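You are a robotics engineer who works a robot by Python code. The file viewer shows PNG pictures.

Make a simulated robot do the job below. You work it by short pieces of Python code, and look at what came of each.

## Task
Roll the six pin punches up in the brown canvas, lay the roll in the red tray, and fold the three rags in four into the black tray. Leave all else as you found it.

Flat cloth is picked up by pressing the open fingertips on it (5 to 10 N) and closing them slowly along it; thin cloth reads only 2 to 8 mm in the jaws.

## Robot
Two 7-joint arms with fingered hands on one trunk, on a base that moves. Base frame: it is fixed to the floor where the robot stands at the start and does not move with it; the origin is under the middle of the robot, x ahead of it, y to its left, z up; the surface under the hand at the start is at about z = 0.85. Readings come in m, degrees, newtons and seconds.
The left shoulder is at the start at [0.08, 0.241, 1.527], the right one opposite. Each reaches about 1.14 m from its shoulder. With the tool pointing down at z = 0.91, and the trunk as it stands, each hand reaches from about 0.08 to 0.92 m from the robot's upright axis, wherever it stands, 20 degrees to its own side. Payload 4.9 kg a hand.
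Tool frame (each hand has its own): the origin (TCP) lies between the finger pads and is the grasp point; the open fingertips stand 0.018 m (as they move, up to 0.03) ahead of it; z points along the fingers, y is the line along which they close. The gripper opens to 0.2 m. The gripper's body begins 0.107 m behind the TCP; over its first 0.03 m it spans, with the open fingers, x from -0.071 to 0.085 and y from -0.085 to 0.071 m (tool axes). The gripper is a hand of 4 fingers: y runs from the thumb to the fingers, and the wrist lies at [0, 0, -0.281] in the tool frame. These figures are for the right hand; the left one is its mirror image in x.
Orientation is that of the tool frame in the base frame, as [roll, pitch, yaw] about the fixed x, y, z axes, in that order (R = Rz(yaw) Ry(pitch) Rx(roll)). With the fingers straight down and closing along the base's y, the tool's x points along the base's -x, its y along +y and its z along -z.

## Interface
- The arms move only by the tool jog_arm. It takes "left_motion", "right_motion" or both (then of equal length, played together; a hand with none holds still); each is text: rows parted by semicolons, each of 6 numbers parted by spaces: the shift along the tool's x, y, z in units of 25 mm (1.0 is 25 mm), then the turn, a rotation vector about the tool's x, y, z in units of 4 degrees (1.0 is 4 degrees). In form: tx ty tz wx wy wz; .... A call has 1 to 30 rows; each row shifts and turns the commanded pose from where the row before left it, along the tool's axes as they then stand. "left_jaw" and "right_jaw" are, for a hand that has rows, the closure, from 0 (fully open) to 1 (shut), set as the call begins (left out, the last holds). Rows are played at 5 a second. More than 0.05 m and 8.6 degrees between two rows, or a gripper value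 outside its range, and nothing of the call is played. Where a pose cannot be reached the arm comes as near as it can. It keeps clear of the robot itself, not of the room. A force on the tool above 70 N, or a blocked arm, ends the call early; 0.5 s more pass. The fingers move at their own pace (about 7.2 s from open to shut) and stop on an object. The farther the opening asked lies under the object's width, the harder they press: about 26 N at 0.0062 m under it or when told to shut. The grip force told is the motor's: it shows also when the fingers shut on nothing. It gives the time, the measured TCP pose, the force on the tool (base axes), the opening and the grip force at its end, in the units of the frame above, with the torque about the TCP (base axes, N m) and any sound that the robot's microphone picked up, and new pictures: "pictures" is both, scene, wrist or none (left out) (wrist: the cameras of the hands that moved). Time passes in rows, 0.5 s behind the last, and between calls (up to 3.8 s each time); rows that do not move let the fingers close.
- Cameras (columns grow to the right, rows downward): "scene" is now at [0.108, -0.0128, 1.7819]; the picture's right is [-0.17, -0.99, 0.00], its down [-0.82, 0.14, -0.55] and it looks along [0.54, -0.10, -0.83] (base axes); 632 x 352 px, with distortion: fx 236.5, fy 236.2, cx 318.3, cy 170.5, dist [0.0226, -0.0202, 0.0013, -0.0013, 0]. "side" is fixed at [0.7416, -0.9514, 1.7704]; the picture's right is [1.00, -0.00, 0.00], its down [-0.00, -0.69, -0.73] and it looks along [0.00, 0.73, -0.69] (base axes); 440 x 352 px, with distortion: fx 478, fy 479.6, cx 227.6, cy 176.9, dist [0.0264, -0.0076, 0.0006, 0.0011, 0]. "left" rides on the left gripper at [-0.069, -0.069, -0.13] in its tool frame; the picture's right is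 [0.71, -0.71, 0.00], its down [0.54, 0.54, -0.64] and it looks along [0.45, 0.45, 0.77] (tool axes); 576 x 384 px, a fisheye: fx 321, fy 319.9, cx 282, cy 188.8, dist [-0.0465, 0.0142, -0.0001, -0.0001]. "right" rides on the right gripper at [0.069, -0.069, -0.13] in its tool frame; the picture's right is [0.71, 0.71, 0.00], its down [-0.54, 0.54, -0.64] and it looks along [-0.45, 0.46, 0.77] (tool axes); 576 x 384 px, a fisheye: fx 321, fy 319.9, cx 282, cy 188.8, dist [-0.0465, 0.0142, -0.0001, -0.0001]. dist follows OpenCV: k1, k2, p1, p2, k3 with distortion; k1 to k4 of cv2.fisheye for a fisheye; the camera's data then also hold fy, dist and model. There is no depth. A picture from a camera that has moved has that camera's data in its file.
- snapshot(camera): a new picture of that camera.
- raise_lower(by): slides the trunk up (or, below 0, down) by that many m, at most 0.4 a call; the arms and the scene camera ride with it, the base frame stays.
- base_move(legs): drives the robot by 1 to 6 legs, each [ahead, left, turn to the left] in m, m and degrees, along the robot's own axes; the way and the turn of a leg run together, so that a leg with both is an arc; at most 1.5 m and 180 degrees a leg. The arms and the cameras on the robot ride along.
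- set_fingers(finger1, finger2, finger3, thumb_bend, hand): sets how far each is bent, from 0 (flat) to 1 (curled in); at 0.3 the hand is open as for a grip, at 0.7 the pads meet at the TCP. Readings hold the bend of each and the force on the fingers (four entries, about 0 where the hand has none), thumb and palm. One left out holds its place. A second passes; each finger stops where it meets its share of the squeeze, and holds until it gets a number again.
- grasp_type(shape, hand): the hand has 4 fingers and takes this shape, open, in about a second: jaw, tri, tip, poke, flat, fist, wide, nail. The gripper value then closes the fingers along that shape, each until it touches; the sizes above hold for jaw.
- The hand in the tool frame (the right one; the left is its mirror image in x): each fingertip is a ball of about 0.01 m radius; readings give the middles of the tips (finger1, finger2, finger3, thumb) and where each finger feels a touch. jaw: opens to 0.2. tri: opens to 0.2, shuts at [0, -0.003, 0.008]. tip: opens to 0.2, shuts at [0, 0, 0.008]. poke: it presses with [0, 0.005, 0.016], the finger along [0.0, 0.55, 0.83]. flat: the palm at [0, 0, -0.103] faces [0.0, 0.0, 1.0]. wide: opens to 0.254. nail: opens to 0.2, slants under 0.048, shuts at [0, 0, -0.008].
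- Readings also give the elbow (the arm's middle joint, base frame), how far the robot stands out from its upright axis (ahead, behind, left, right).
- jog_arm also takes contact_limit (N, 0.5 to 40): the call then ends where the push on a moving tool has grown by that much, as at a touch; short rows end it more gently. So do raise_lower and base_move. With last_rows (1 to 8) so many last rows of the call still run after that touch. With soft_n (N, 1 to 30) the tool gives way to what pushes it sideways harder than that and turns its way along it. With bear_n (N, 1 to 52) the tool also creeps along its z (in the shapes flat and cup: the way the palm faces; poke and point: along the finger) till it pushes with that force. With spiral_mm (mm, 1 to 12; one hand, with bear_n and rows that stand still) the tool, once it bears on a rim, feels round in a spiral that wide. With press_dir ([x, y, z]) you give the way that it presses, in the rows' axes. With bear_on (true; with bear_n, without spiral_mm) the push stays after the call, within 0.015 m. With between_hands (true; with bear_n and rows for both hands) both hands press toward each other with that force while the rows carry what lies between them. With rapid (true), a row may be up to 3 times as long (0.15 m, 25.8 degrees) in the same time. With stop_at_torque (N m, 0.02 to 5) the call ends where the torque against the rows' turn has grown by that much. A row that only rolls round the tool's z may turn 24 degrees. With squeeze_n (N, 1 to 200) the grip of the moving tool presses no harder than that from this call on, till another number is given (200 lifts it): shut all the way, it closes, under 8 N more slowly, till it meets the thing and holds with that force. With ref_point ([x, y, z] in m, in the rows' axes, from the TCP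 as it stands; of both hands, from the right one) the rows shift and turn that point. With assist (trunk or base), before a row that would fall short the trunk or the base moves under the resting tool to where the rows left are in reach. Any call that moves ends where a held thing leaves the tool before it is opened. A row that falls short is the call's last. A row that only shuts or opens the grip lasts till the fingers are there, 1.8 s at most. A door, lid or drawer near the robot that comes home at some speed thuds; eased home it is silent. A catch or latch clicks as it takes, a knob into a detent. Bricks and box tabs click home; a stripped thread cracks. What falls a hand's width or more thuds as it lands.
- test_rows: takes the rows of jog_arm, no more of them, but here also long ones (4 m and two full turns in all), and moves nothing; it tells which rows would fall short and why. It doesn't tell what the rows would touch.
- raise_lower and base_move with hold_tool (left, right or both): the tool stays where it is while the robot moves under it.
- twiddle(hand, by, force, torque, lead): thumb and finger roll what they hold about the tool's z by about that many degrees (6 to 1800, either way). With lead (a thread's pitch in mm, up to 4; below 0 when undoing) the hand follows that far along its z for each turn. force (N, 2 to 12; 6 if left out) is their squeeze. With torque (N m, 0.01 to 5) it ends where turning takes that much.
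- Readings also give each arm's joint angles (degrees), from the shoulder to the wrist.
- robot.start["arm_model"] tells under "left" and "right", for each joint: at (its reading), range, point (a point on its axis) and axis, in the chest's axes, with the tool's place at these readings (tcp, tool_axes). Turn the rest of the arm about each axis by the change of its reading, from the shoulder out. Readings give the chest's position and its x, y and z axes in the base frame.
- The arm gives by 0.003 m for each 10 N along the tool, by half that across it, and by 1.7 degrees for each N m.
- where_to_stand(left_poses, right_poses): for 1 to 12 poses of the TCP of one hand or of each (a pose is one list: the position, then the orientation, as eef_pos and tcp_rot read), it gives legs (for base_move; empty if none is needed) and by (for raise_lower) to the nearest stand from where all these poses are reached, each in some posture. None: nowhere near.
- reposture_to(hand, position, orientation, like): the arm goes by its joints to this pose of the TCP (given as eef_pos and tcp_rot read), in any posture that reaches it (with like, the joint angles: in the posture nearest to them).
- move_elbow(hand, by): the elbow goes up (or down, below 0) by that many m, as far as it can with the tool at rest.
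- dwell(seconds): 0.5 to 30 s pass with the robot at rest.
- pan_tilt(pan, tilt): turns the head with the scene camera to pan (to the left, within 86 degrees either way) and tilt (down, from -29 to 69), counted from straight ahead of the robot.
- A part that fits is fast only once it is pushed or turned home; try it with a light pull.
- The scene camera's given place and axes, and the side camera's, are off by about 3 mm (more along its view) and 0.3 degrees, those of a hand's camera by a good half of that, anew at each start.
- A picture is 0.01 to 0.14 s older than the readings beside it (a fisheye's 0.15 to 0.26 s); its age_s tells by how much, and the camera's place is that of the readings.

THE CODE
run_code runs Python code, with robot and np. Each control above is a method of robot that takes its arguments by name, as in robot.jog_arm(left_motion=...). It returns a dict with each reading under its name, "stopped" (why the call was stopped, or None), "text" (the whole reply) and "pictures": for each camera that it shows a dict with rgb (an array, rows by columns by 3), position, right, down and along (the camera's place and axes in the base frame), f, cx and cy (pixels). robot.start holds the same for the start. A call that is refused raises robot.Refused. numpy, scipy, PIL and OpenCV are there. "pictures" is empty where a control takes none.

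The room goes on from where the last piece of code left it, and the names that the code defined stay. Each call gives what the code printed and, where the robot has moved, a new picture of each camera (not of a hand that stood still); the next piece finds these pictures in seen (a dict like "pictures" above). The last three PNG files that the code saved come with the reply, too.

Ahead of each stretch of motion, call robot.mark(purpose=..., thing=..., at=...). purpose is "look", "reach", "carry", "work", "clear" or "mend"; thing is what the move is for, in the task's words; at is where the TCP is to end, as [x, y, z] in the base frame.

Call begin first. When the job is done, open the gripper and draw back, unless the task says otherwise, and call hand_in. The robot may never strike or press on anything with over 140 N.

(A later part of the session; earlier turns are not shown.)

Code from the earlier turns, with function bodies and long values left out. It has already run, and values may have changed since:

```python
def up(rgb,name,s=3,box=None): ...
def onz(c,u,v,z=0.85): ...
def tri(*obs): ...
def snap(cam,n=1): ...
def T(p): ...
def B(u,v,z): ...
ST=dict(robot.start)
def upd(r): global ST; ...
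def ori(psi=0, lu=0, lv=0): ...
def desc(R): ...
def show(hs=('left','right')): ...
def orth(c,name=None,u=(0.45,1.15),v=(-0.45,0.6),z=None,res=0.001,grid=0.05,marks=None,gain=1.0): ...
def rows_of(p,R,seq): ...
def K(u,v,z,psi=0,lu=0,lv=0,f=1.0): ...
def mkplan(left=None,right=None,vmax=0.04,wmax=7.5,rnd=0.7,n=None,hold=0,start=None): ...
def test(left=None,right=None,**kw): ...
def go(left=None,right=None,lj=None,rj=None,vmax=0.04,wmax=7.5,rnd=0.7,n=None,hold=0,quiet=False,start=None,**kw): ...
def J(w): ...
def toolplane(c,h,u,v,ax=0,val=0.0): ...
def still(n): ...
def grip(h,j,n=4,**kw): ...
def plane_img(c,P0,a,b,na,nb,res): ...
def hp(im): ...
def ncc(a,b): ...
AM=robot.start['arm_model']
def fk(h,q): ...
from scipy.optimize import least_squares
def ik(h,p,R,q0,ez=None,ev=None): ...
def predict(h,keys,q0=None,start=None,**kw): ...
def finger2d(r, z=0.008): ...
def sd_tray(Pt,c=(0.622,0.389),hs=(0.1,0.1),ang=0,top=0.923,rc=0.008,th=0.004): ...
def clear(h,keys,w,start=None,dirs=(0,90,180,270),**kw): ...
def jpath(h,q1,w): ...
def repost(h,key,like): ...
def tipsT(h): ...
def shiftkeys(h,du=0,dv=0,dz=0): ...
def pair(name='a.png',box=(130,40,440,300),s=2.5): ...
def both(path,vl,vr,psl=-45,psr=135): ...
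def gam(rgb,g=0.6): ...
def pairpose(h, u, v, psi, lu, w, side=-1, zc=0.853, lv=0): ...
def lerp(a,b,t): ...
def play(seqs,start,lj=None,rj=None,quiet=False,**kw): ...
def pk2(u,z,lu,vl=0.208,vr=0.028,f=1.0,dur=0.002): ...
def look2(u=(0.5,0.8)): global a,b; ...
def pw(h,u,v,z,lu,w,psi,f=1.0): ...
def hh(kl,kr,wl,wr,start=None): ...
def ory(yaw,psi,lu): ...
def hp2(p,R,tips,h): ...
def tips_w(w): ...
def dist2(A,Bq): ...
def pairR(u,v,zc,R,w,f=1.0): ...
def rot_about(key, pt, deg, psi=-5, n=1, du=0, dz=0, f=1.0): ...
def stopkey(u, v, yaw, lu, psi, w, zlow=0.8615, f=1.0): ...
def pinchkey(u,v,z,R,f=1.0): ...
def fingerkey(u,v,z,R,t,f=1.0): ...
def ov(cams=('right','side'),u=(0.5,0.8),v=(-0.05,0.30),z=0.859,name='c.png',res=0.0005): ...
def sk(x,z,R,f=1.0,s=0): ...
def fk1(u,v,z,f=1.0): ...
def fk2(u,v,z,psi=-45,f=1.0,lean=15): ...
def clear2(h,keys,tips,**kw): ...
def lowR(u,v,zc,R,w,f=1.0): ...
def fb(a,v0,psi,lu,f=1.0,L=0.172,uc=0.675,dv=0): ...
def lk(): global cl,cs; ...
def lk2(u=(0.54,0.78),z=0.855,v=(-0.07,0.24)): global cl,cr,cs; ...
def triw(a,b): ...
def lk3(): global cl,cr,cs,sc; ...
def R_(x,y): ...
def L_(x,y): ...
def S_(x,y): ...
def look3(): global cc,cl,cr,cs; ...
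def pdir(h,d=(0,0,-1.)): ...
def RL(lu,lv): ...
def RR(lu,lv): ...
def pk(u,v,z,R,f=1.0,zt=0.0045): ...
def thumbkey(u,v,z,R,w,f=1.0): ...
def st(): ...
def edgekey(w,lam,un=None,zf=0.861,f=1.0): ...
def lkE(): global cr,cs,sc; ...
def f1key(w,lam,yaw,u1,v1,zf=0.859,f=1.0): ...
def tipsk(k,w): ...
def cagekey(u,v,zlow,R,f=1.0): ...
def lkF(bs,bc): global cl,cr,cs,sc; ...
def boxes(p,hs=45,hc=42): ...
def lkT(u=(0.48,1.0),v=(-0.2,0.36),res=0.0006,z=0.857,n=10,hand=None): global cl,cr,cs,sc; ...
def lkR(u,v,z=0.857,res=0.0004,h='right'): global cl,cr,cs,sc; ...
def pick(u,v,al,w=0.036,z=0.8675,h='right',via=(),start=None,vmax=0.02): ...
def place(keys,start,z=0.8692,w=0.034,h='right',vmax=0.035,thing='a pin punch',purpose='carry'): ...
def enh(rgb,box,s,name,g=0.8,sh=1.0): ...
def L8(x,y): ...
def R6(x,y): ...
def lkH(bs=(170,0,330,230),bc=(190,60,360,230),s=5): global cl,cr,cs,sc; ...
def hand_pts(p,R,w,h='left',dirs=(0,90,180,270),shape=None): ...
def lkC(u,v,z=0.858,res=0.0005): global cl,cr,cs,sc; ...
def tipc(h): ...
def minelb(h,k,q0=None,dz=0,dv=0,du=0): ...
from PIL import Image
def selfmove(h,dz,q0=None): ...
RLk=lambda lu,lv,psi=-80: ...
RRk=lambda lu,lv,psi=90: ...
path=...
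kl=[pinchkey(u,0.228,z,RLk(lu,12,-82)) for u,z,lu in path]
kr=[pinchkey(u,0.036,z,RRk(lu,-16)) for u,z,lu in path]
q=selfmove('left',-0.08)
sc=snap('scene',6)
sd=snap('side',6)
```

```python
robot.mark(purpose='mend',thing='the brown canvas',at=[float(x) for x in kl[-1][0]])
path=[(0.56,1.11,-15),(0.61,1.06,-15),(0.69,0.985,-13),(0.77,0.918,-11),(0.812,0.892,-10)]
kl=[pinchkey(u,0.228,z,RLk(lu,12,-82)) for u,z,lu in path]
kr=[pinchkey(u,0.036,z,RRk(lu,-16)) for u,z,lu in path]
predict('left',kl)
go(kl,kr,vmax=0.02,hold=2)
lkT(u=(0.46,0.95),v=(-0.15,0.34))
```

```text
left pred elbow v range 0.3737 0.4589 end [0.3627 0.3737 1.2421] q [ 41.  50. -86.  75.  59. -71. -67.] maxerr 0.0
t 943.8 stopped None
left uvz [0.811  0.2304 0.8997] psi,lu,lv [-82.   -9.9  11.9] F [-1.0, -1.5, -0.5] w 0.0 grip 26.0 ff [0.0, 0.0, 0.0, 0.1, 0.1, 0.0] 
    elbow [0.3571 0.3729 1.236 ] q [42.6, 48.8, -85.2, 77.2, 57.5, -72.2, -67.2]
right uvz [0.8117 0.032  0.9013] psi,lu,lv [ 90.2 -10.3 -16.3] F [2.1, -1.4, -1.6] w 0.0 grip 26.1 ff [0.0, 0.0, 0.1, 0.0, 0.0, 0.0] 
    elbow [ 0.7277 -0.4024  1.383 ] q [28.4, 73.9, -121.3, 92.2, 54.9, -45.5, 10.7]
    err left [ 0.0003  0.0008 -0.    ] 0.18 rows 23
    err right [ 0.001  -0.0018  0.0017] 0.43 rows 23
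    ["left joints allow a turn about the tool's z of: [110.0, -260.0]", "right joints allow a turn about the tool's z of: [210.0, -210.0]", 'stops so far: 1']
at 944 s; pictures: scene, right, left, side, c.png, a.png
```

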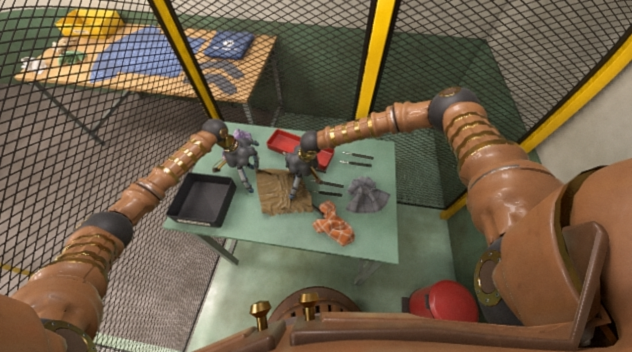

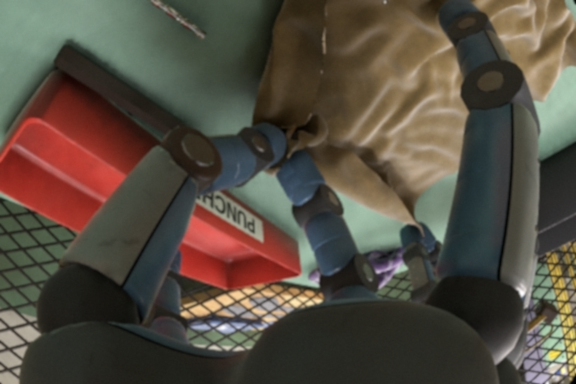

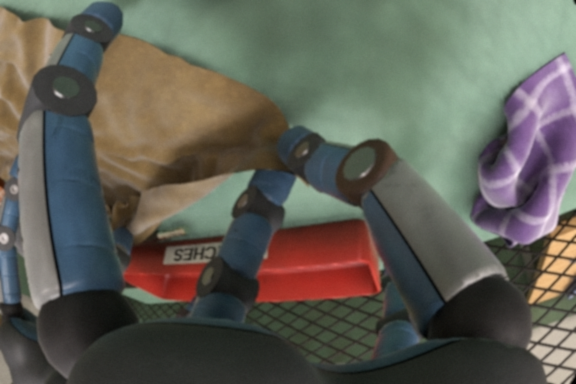

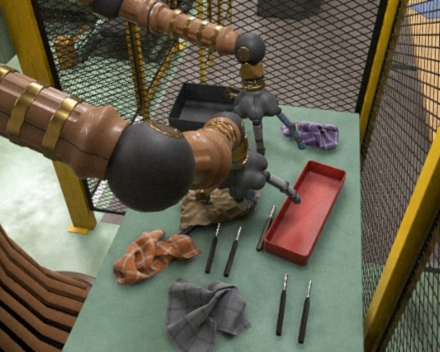

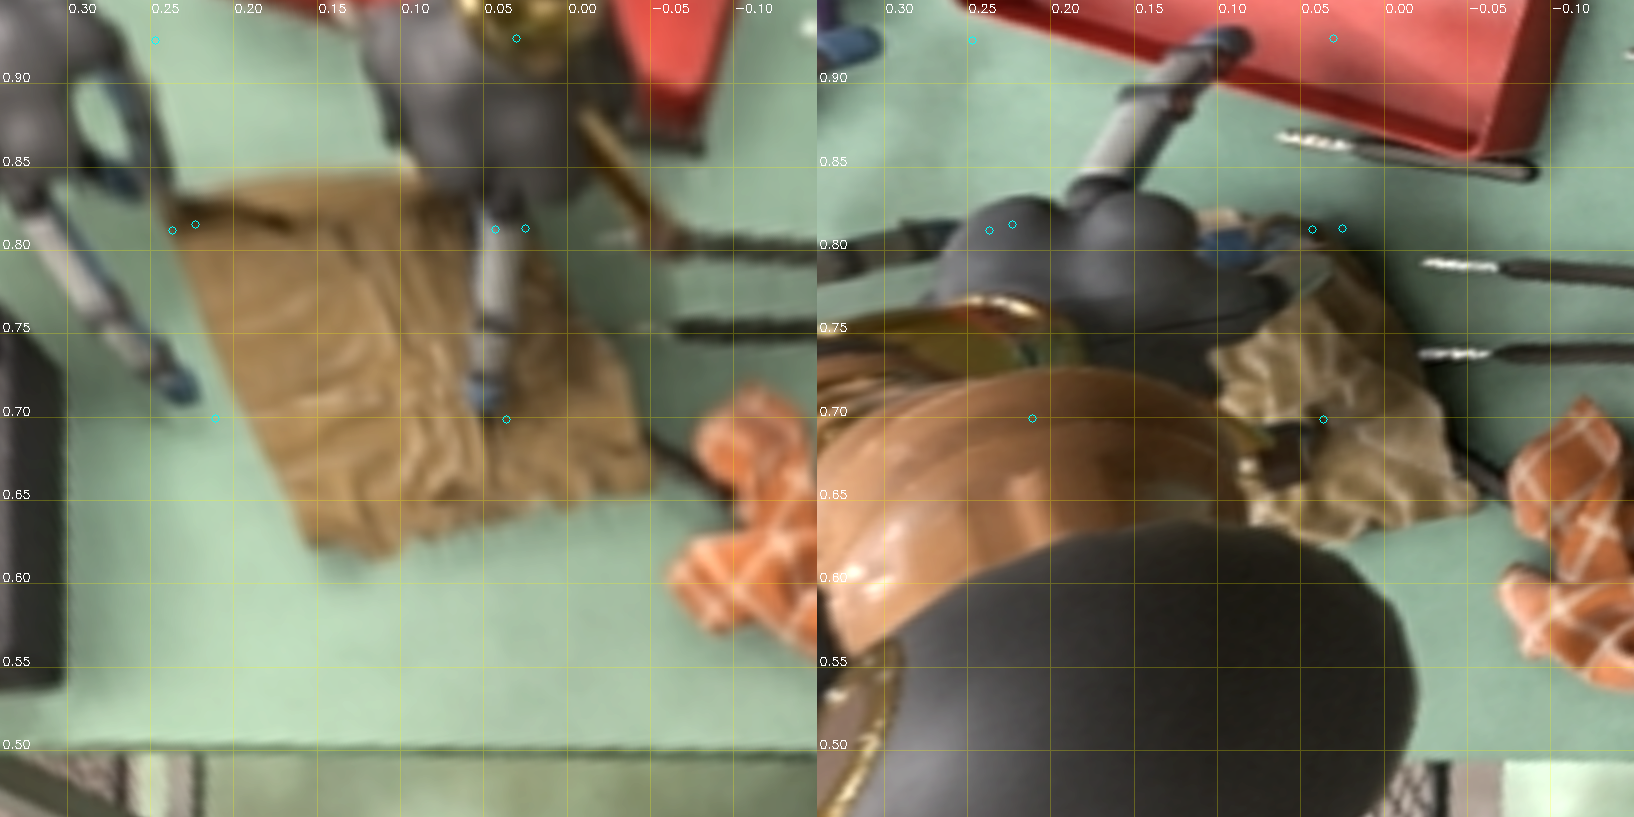

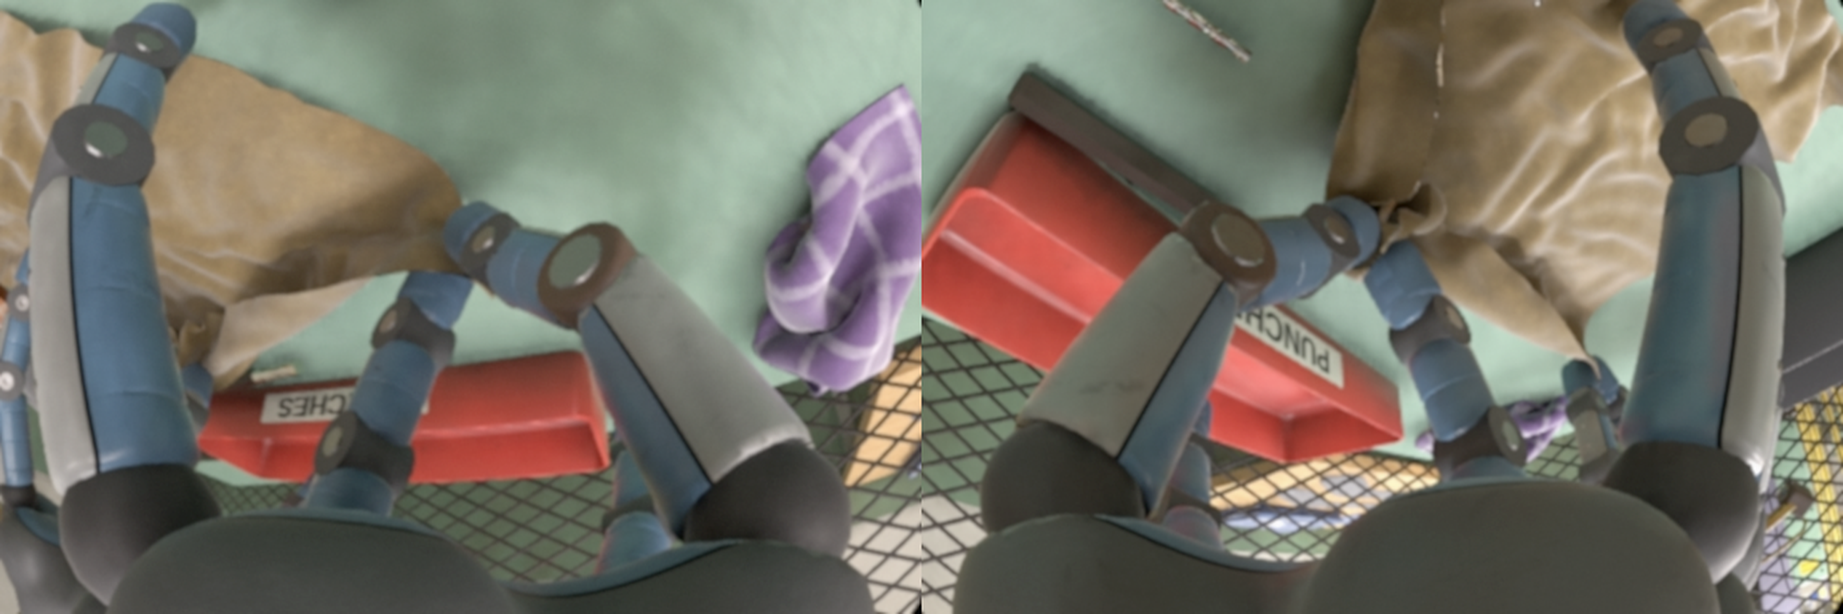

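```python
cs=snap('side',16);sc=snap('scene',16);cl=snap('left',5);cr=snap('right',5)
enh(sc['rgb'],(240,155,330,230),11,'a.png')
enh(cs['rgb'],(165,175,275,245),10,'b.png')
Image.fromarray(np.hstack([orth(c,None,u=(0.55,0.9),v=(-0.1,0.3),z=0.858,res=0.0005,gain=1.25,grid=0.05) for c in (cl,cr)])).save('c.png')
```

```text
at 944 s; pictures: a.png, b.png, c.png
```

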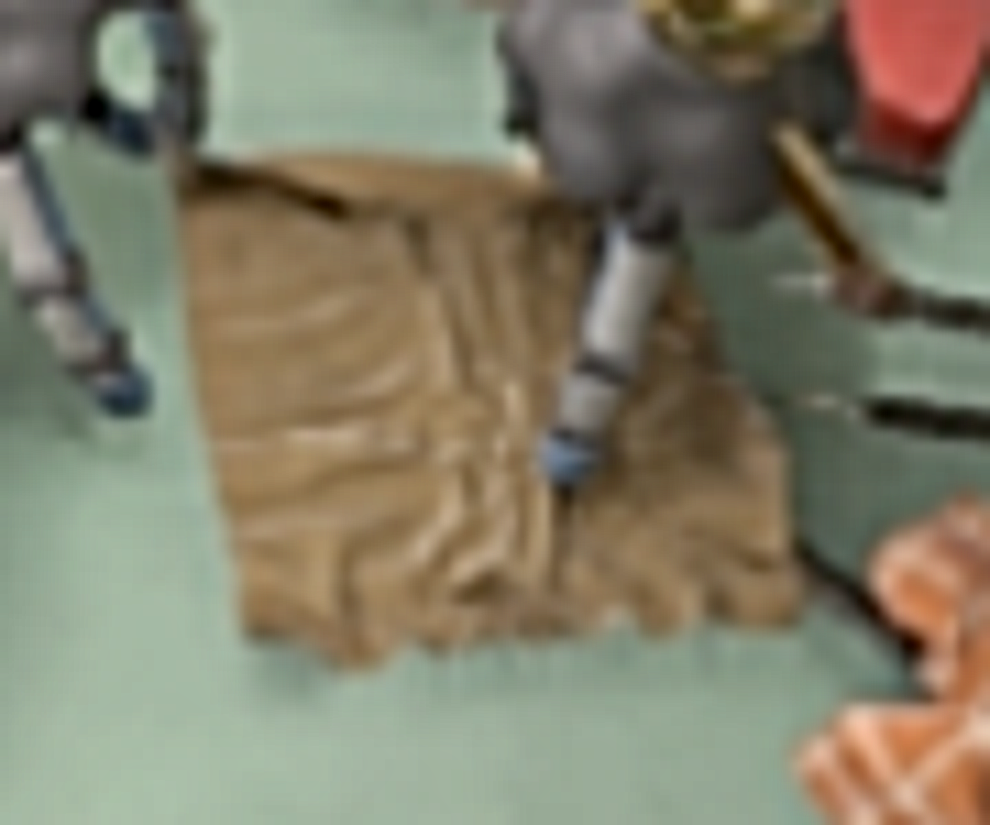

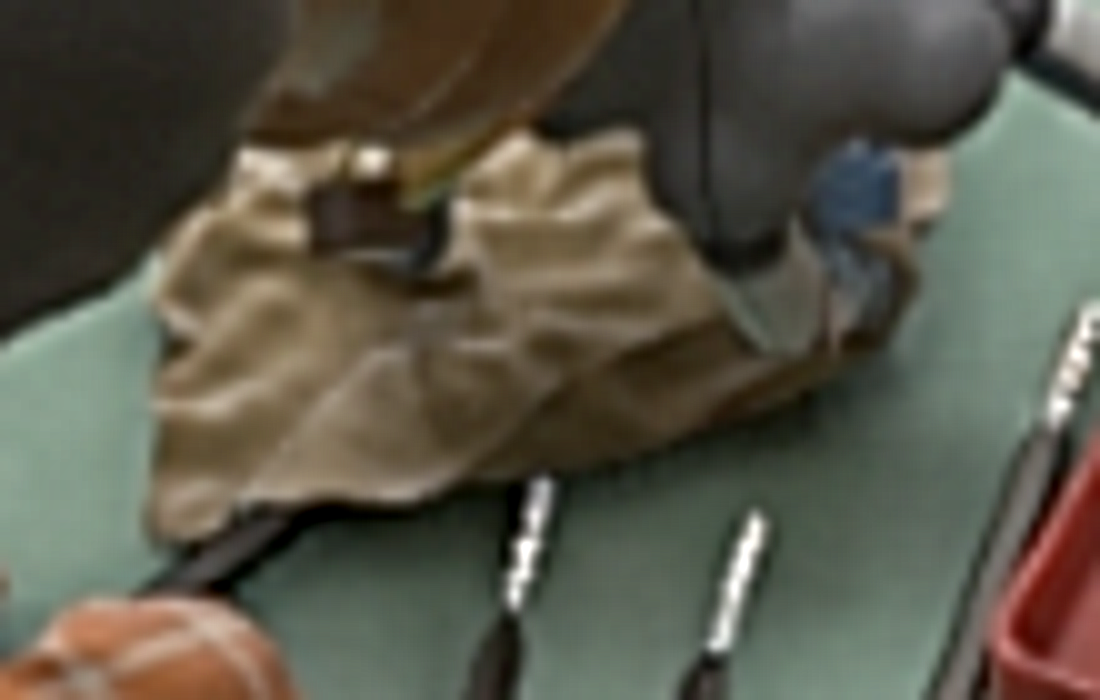

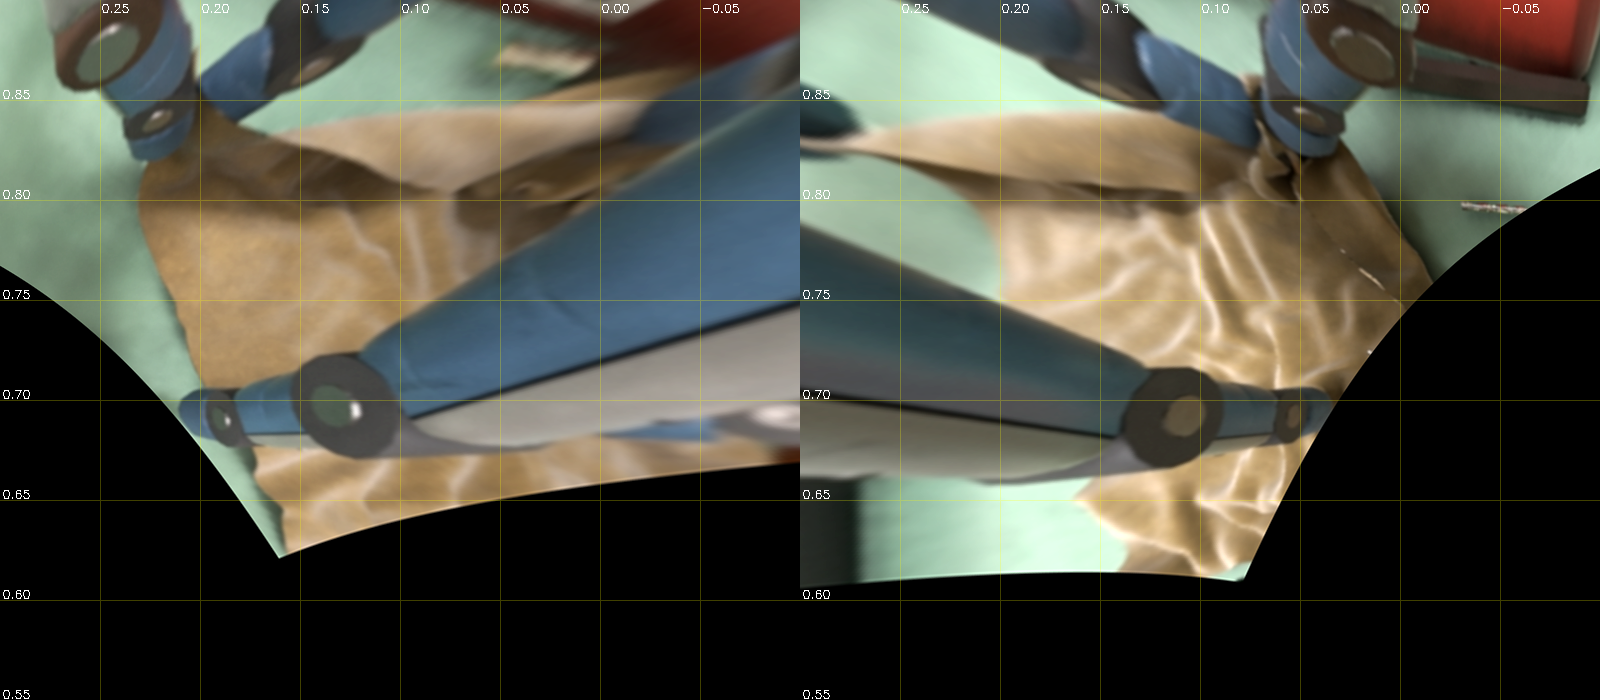

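```python
kl=[pinchkey(0.85,0.268,0.890,RLk(-10,10,-82))]
kr=[pinchkey(0.797,0.085,0.892,RRk(-9,-14,80))]
hh(kl,kr,0,0);clear('left',kl,0.0,dirs=(90,270));clear('right',kr,0.0,dirs=(90,270));predict('left',kl)
robot.mark(purpose='mend',thing='the brown canvas',at=[float(x) for x in kl[-1][0]])
go(kl,kr,vmax=0.012,hold=2)
lkT(u=(0.5,0.95),v=(-0.15,0.34))
```

```text
hand-hand mm [81. 79. 79. 80.]
left clearance mm black,red,table,lfence,bfence [ 29.   35.2  11.8 192.1 154.8] at rows [3 0 3 3 3]
right clearance mm black,red,table,lfence,bfence [171.3   2.3  12.9 424.6 193.4] at rows [3 3 0 3 0]
left pred elbow v range 0.3639 0.3703 end [0.3973 0.3639 1.2585] q [ 36.  52. -82.  65.  61. -70. -73.] maxerr 0.0
t 945.7 stopped None
left uvz [0.8485 0.2693 0.8974] psi,lu,lv [-81.7  -9.9  10. ] F [0.4, -2.7, -0.5] w 0.0 grip 25.7 ff [0.1, 0.0, 0.0, 0.1, 0.1, 0.0] 
    elbow [0.3927 0.3671 1.259 ] q [37.2, 52.4, -82.6, 67.0, 60.6, -69.7, -71.8]
right uvz [0.7958 0.0836 0.899 ] psi,lu,lv [ 79.9  -9.1 -13.7] F [1.4, -2.7, -1.0] w 0.0 grip 26.2 ff [0.1, 0.1, 0.1, 0.0, 0.0, 0.0] 
    elbow [ 0.7235 -0.3513  1.366 ] q [21.8, 71.2, -116.8, 87.1, 57.7, -50.8, 19.5]
    err left [-0.0001 -0.0001 -0.0004] 0.3 rows 9
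    err right [ 0.      0.0006 -0.0007] 0.3 rows 9
    ["left joints allow a turn about the tool's z of: [100.0, -260.0]", "right joints allow a turn about the tool's z of: [190.0, -210.0]", 'stops so far: 1']
at 946 s; pictures: scene, right, left, side, c.png, a.png
```

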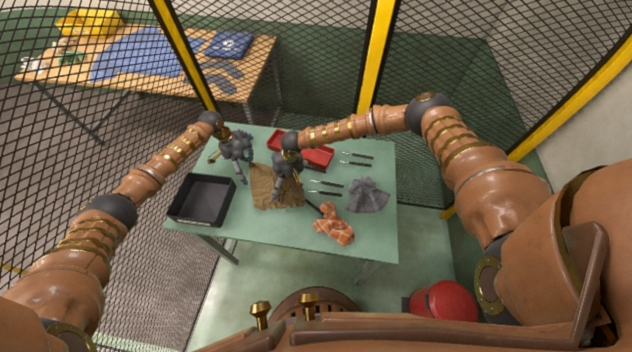

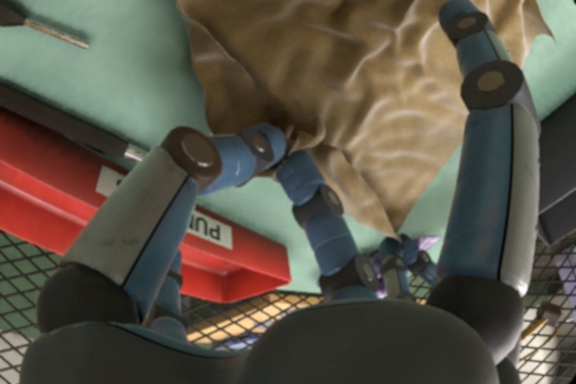

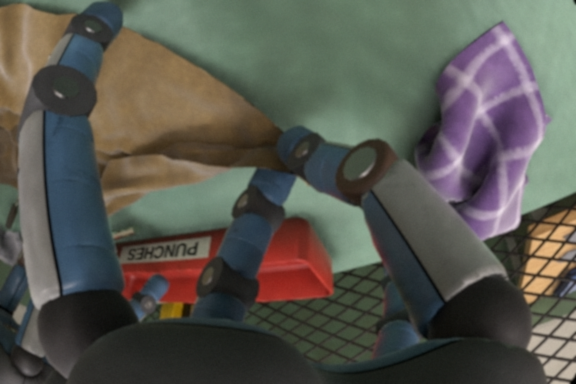

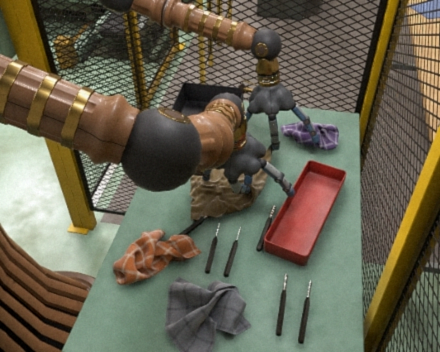

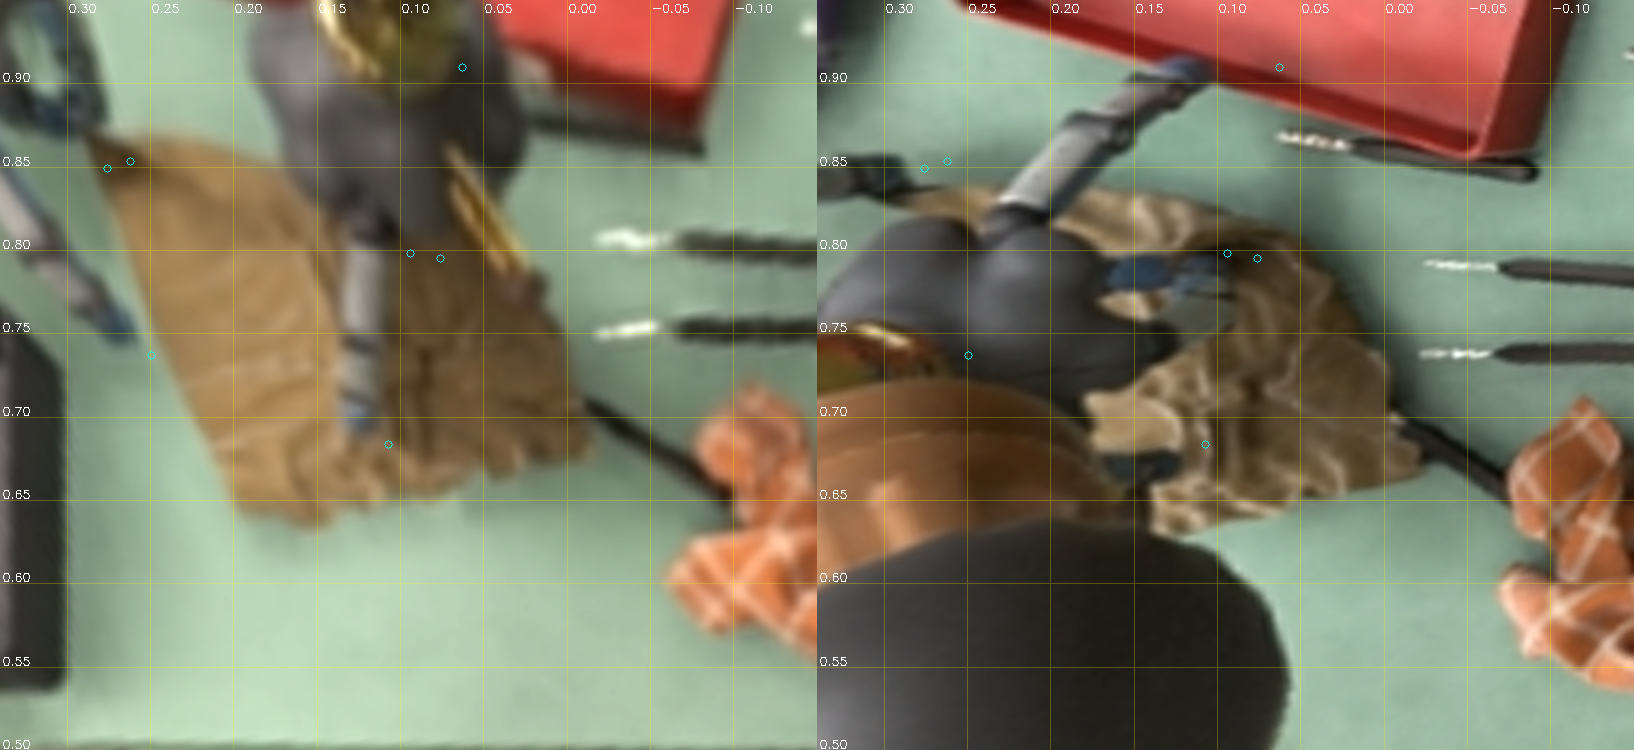

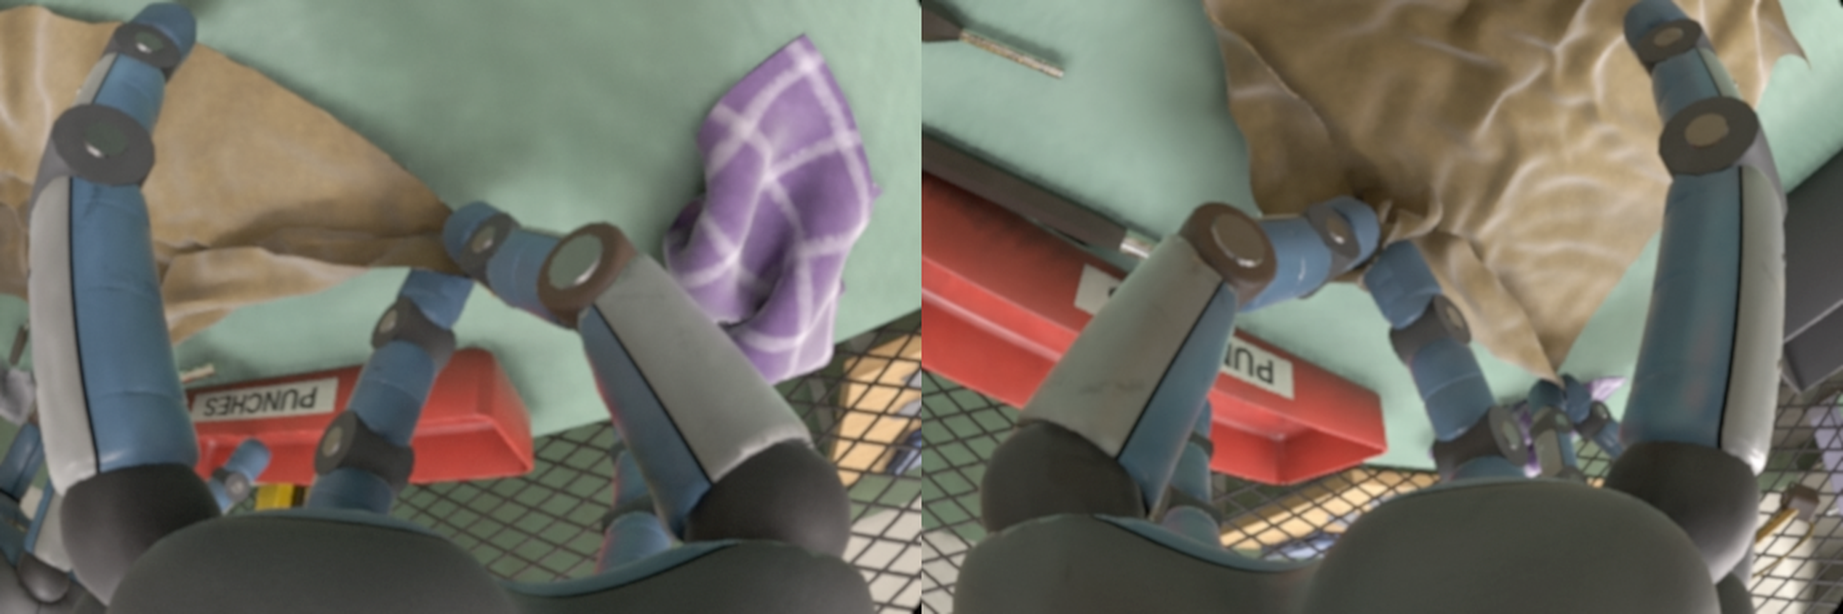

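```python
robot.mark(purpose='clear',thing='the brown canvas',at=[float(x) for x in B(0.80,0.0,1.04)])
grip('right',J(0.036),5)
kr=[K(0.797,0.08,0.94,80,-9,-14),K(0.80,0.0,1.04,80,-5,-10)]
go(right=kr,vmax=0.025,hold=2)
lkT(u=(0.5,0.95),v=(-0.15,0.34))
```

```text
t 947.4 stopped None
right uvz [0.7959 0.0838 0.8991] psi,lu,lv [ 79.9  -9.1 -13.7] F [1.5, -2.6, -0.9] w 0.0366 grip 0.0 ff [0.0, 0.0, 0.0, 0.1, 0.0, 0.0] 
    elbow [ 0.7235 -0.3513  1.366 ] q [21.8, 71.2, -116.8, 87.1, 57.7, -50.8, 19.5]
   tips [[0.1458, -0.0003, -0.0129], [-0.0003, 0.0274, 0.0087], [-0.1463, 0.0005, -0.0125], [-0.0003, -0.0291, 0.0084]]
t 949.7 stopped None
right uvz [ 8.0060e-01 -4.0000e-04  1.0397e+00] psi,lu,lv [ 80.   -5.1 -10.2] F [1.7, 1.0, -1.0] w 0.0366 grip 0.1 ff [0.0, 0.0, 0.0, 0.1, 0.1, 0.0] 
    elbow [ 0.7431 -0.4372  1.472 ] q [32.8, 84.8, -112.9, 103.8, 72.3, -59.3, 15.0]
    err right [ 0.0006 -0.0004 -0.0003] 0.18 rows 11
    ["right joints allow a turn about the tool's z of: [200.0, -190.0]", 'stops so far: 1']
at 950 s; pictures: scene, right, side, c.png, a.png
```

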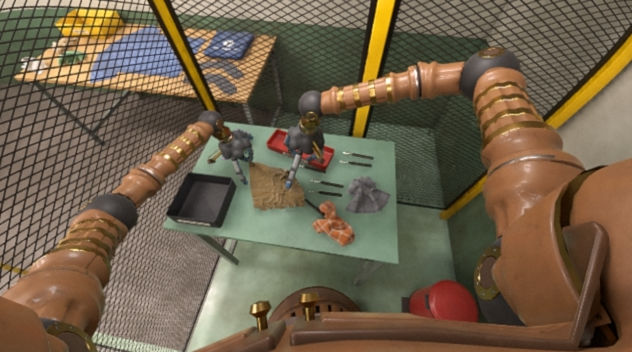

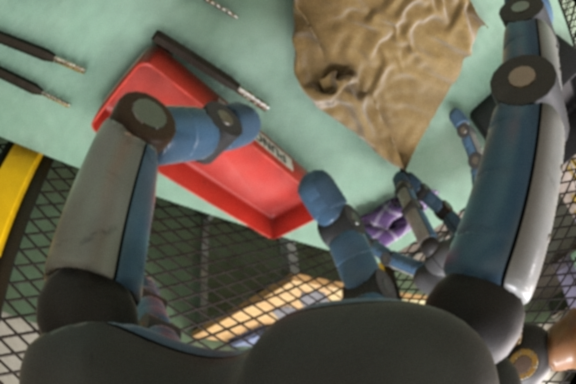

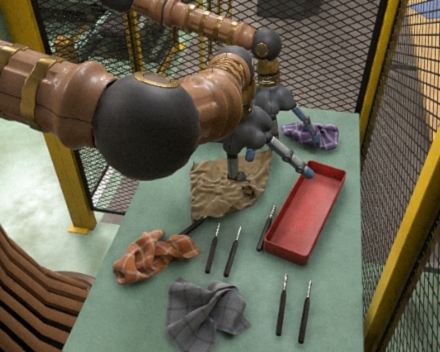

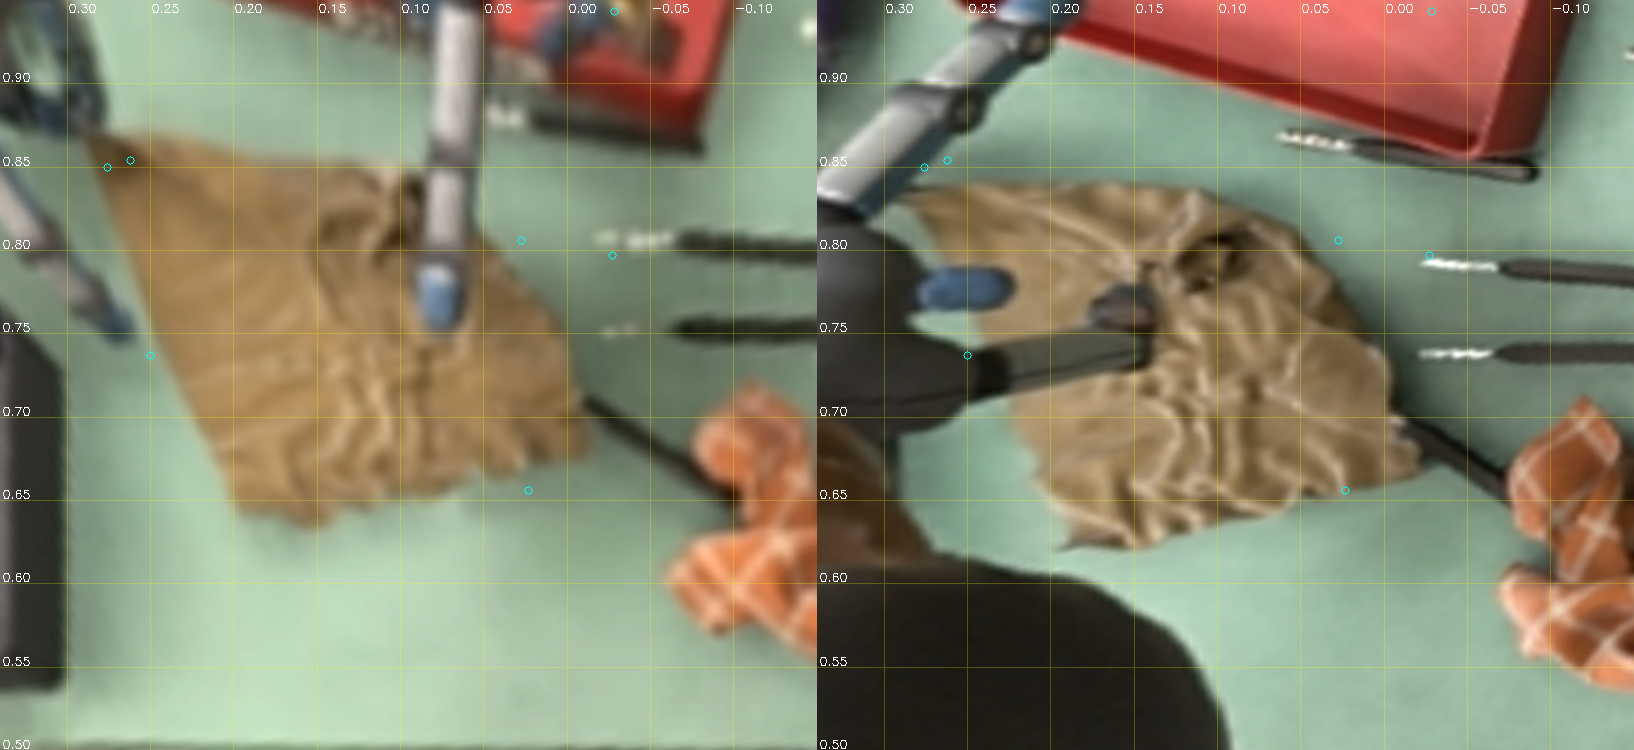

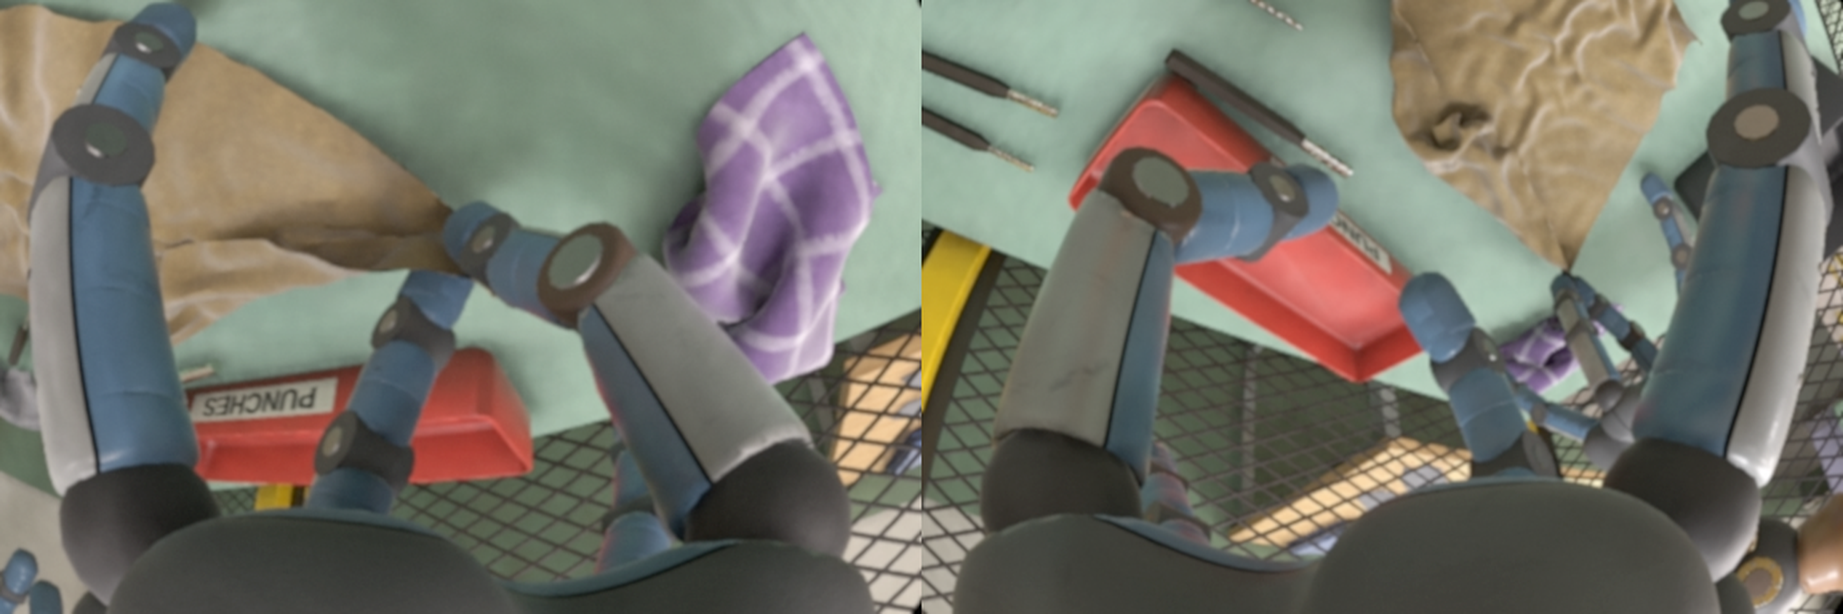

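```python
cs=snap('side',24);sc=snap('scene',24);cr=snap('right',12)
enh(cr['rgb'],(280,0,500,180),6,'a.png',g=0.9,sh=1.0)
enh(cs['rgb'],(180,140,285,228),11,'b.png')
enh(sc['rgb'],(240,155,315,218),14,'c.png')
```

```text
at 950 s; pictures: a.png, b.png, c.png
```

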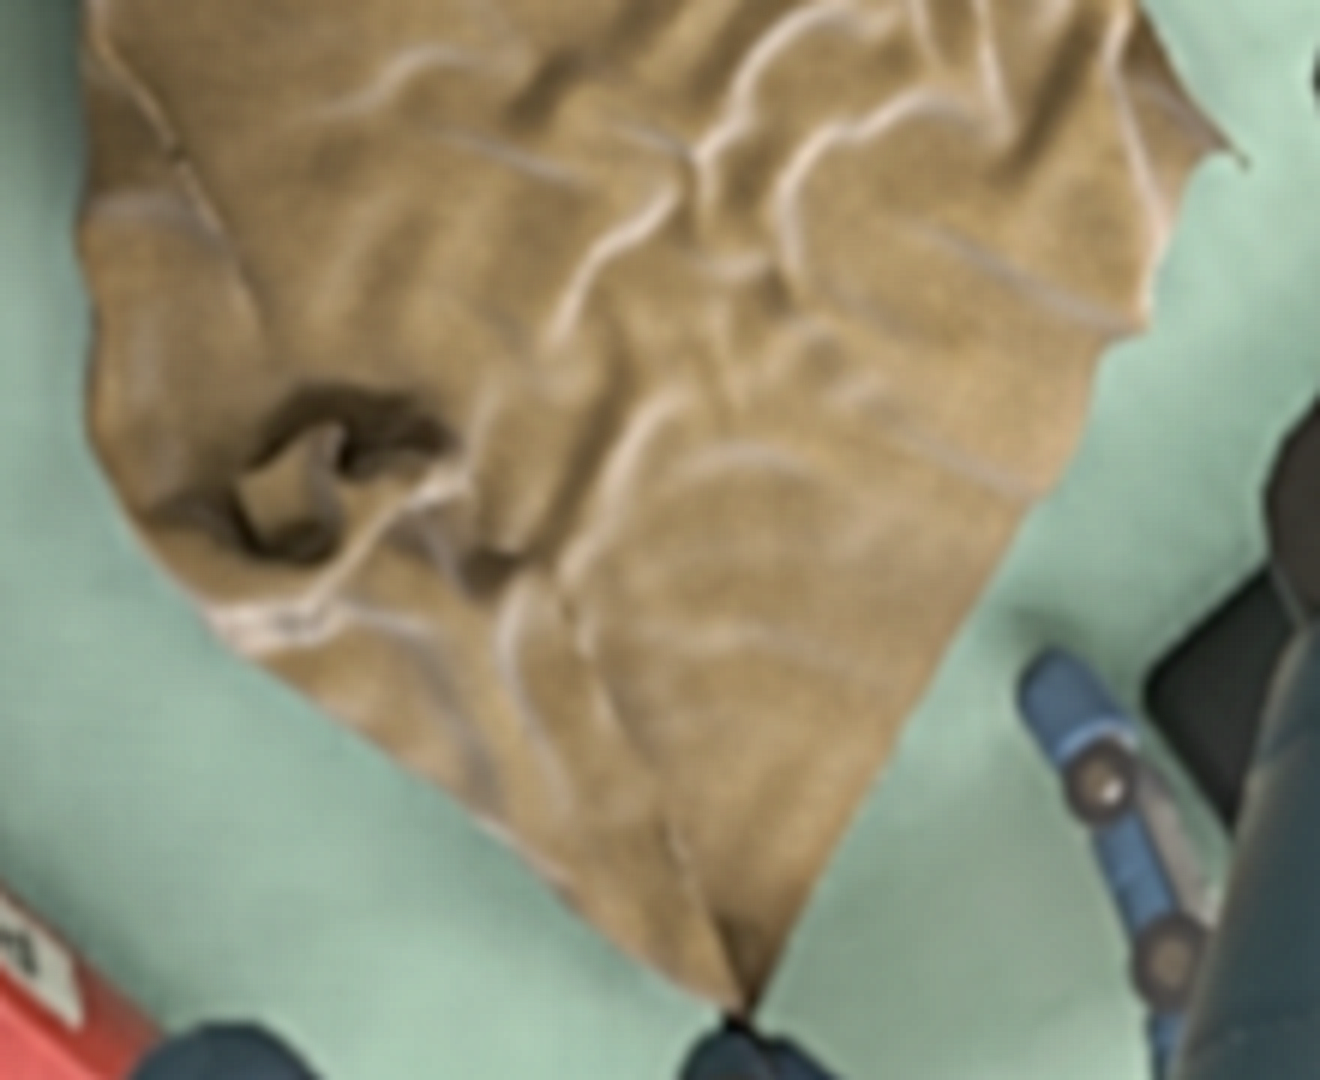

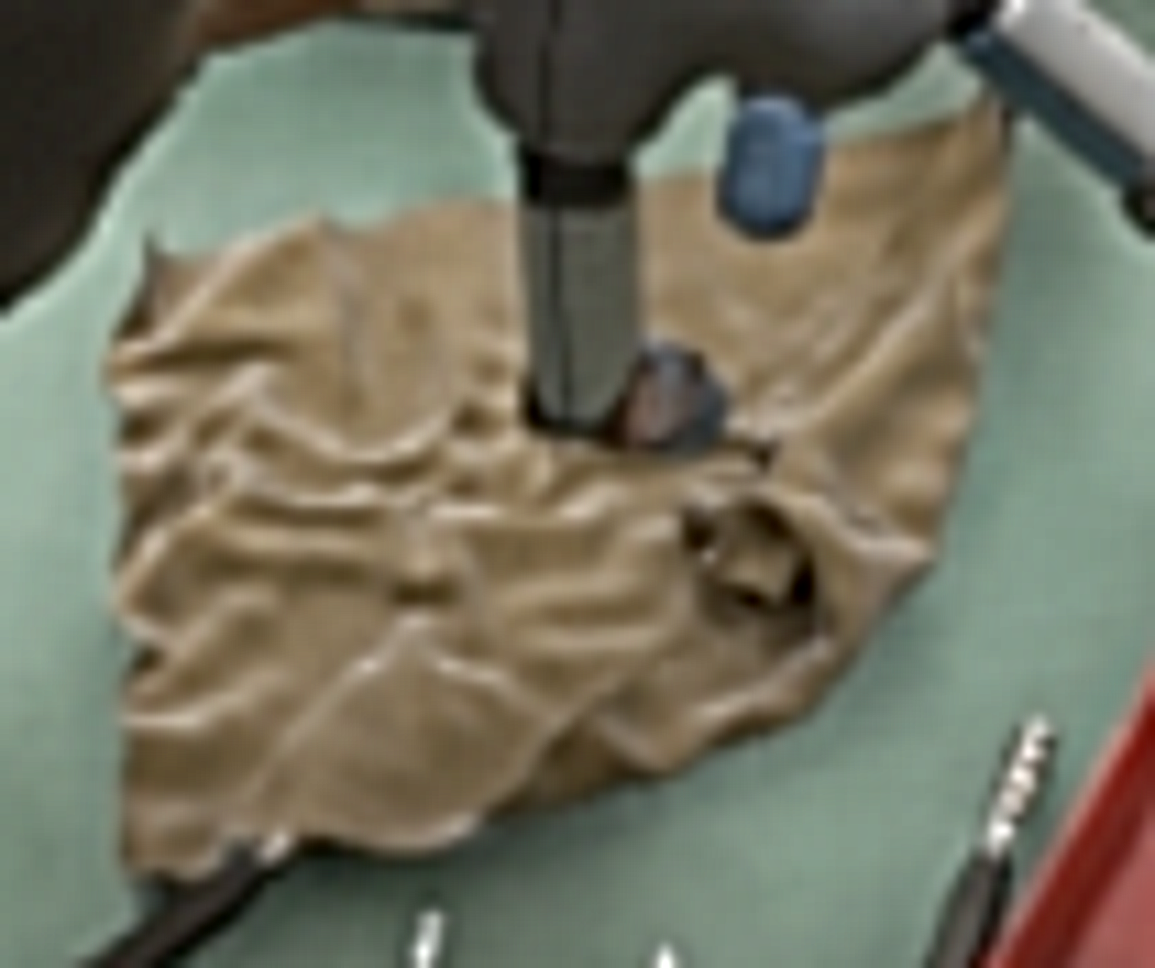

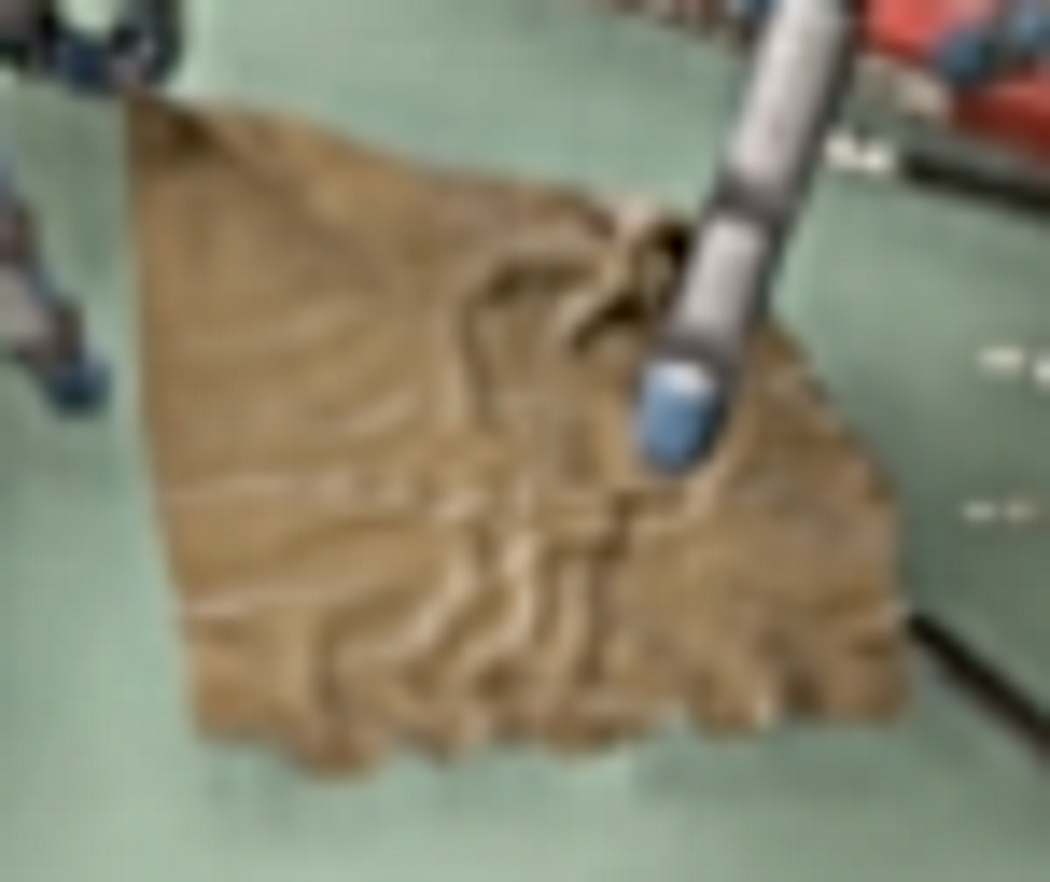

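```python
print(tri((cr,487.5,27.5),(cs,193.6,161.4),(sc,254.3,207.5)))
print(tri((cr,487.5,27.5),(cs,193.6,161.4)))
print('near hem ridge',tri((cs,189.5,172.7),(sc,264,210)))
print('left hem kink',tri((cr,471,55),(cs,209.3,159.6)))
print('tuft',tri((cr,336,71),(cs,244.5,188.5)))
print(T(onz(cs,191.5,219.5,0.856)),T(onz(sc,304.5,206,0.856)))
```

```text
(array([0.6531034 , 0.06811269, 0.86843998]), [0.0031, 0.0053, 0.006])
(array([0.65162943, 0.06040636, 0.87289543]), [0.0031, 0.0031])
near hem ridge (array([0.64226057, 0.0283309 , 0.86475603]), [0.0054, 0.0054])
left hem kink (array([0.69386285, 0.04670748, 0.8922492 ]), [0.0001, 0.0001])
tuft (array([ 0.78583686, -0.07220604,  0.89406513]), [0.0032, 0.0032])
[ 0.667  -0.0229  0.856 ] [ 0.6768 -0.0162  0.856 ]
at 950 s; pictures: none, as the robot has not moved
```

```python
kr=[K(0.70,0.11,1.02,85,0,-8),K(0.635,0.175,0.935,88,0,-6)]
hh(None,kr,0.0,0.036);clear('right',kr,0.036,dirs=(90,270));predict('right',kr)
robot.mark(purpose='reach',thing='the brown canvas',at=[float(x) for x in B(0.635,0.175,0.868)])
go(right=kr,vmax=0.03,hold=2)
cr2=snap('right',8)
up(gam(cr2['rgb'],0.8),'a.png',2.2)
Image.fromarray(orth(cr2,None,u=(0.55,0.75),v=(0.05,0.27),z=0.862,res=0.00025,gain=1.2,grid=0.01*2)).save('b.png')
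```

```text
hand-hand mm [153. 135. 120. 113. 106.  87.  69.  62.  62.]
right clearance mm black,red,table,lfence,bfence [ 57.7 149.3  62.6 314.4 304.4] at rows [8 0 8 8 0]
right pred elbow v range -0.4234 -0.2242 end [ 0.7089 -0.2242  1.3873] q [   5.   74. -113.   87.   71.  -61.   20.] maxerr 0.0
t 952.4 stopped None
right uvz [0.6336 0.1752 0.9352] psi,lu,lv [88.   0.5 -5.8] F [2.6, 0.7, 0.3] w 0.0366 grip 0.0 ff [0.1, 0.0, 0.0, 0.0, 0.0, 0.0] 
    elbow [ 0.7082 -0.228   1.386 ] q [5.0, 73.4, -112.8, 88.1, 71.0, -61.9, 20.7]
    err right [-0.0014  0.0002  0.0002] 0.53 rows 13
    ["right joints allow a turn about the tool's z of: [180.0, -190.0]", 'stops so far: 1']
at 952 s; pictures: scene, right, side, a.png, b.png
```

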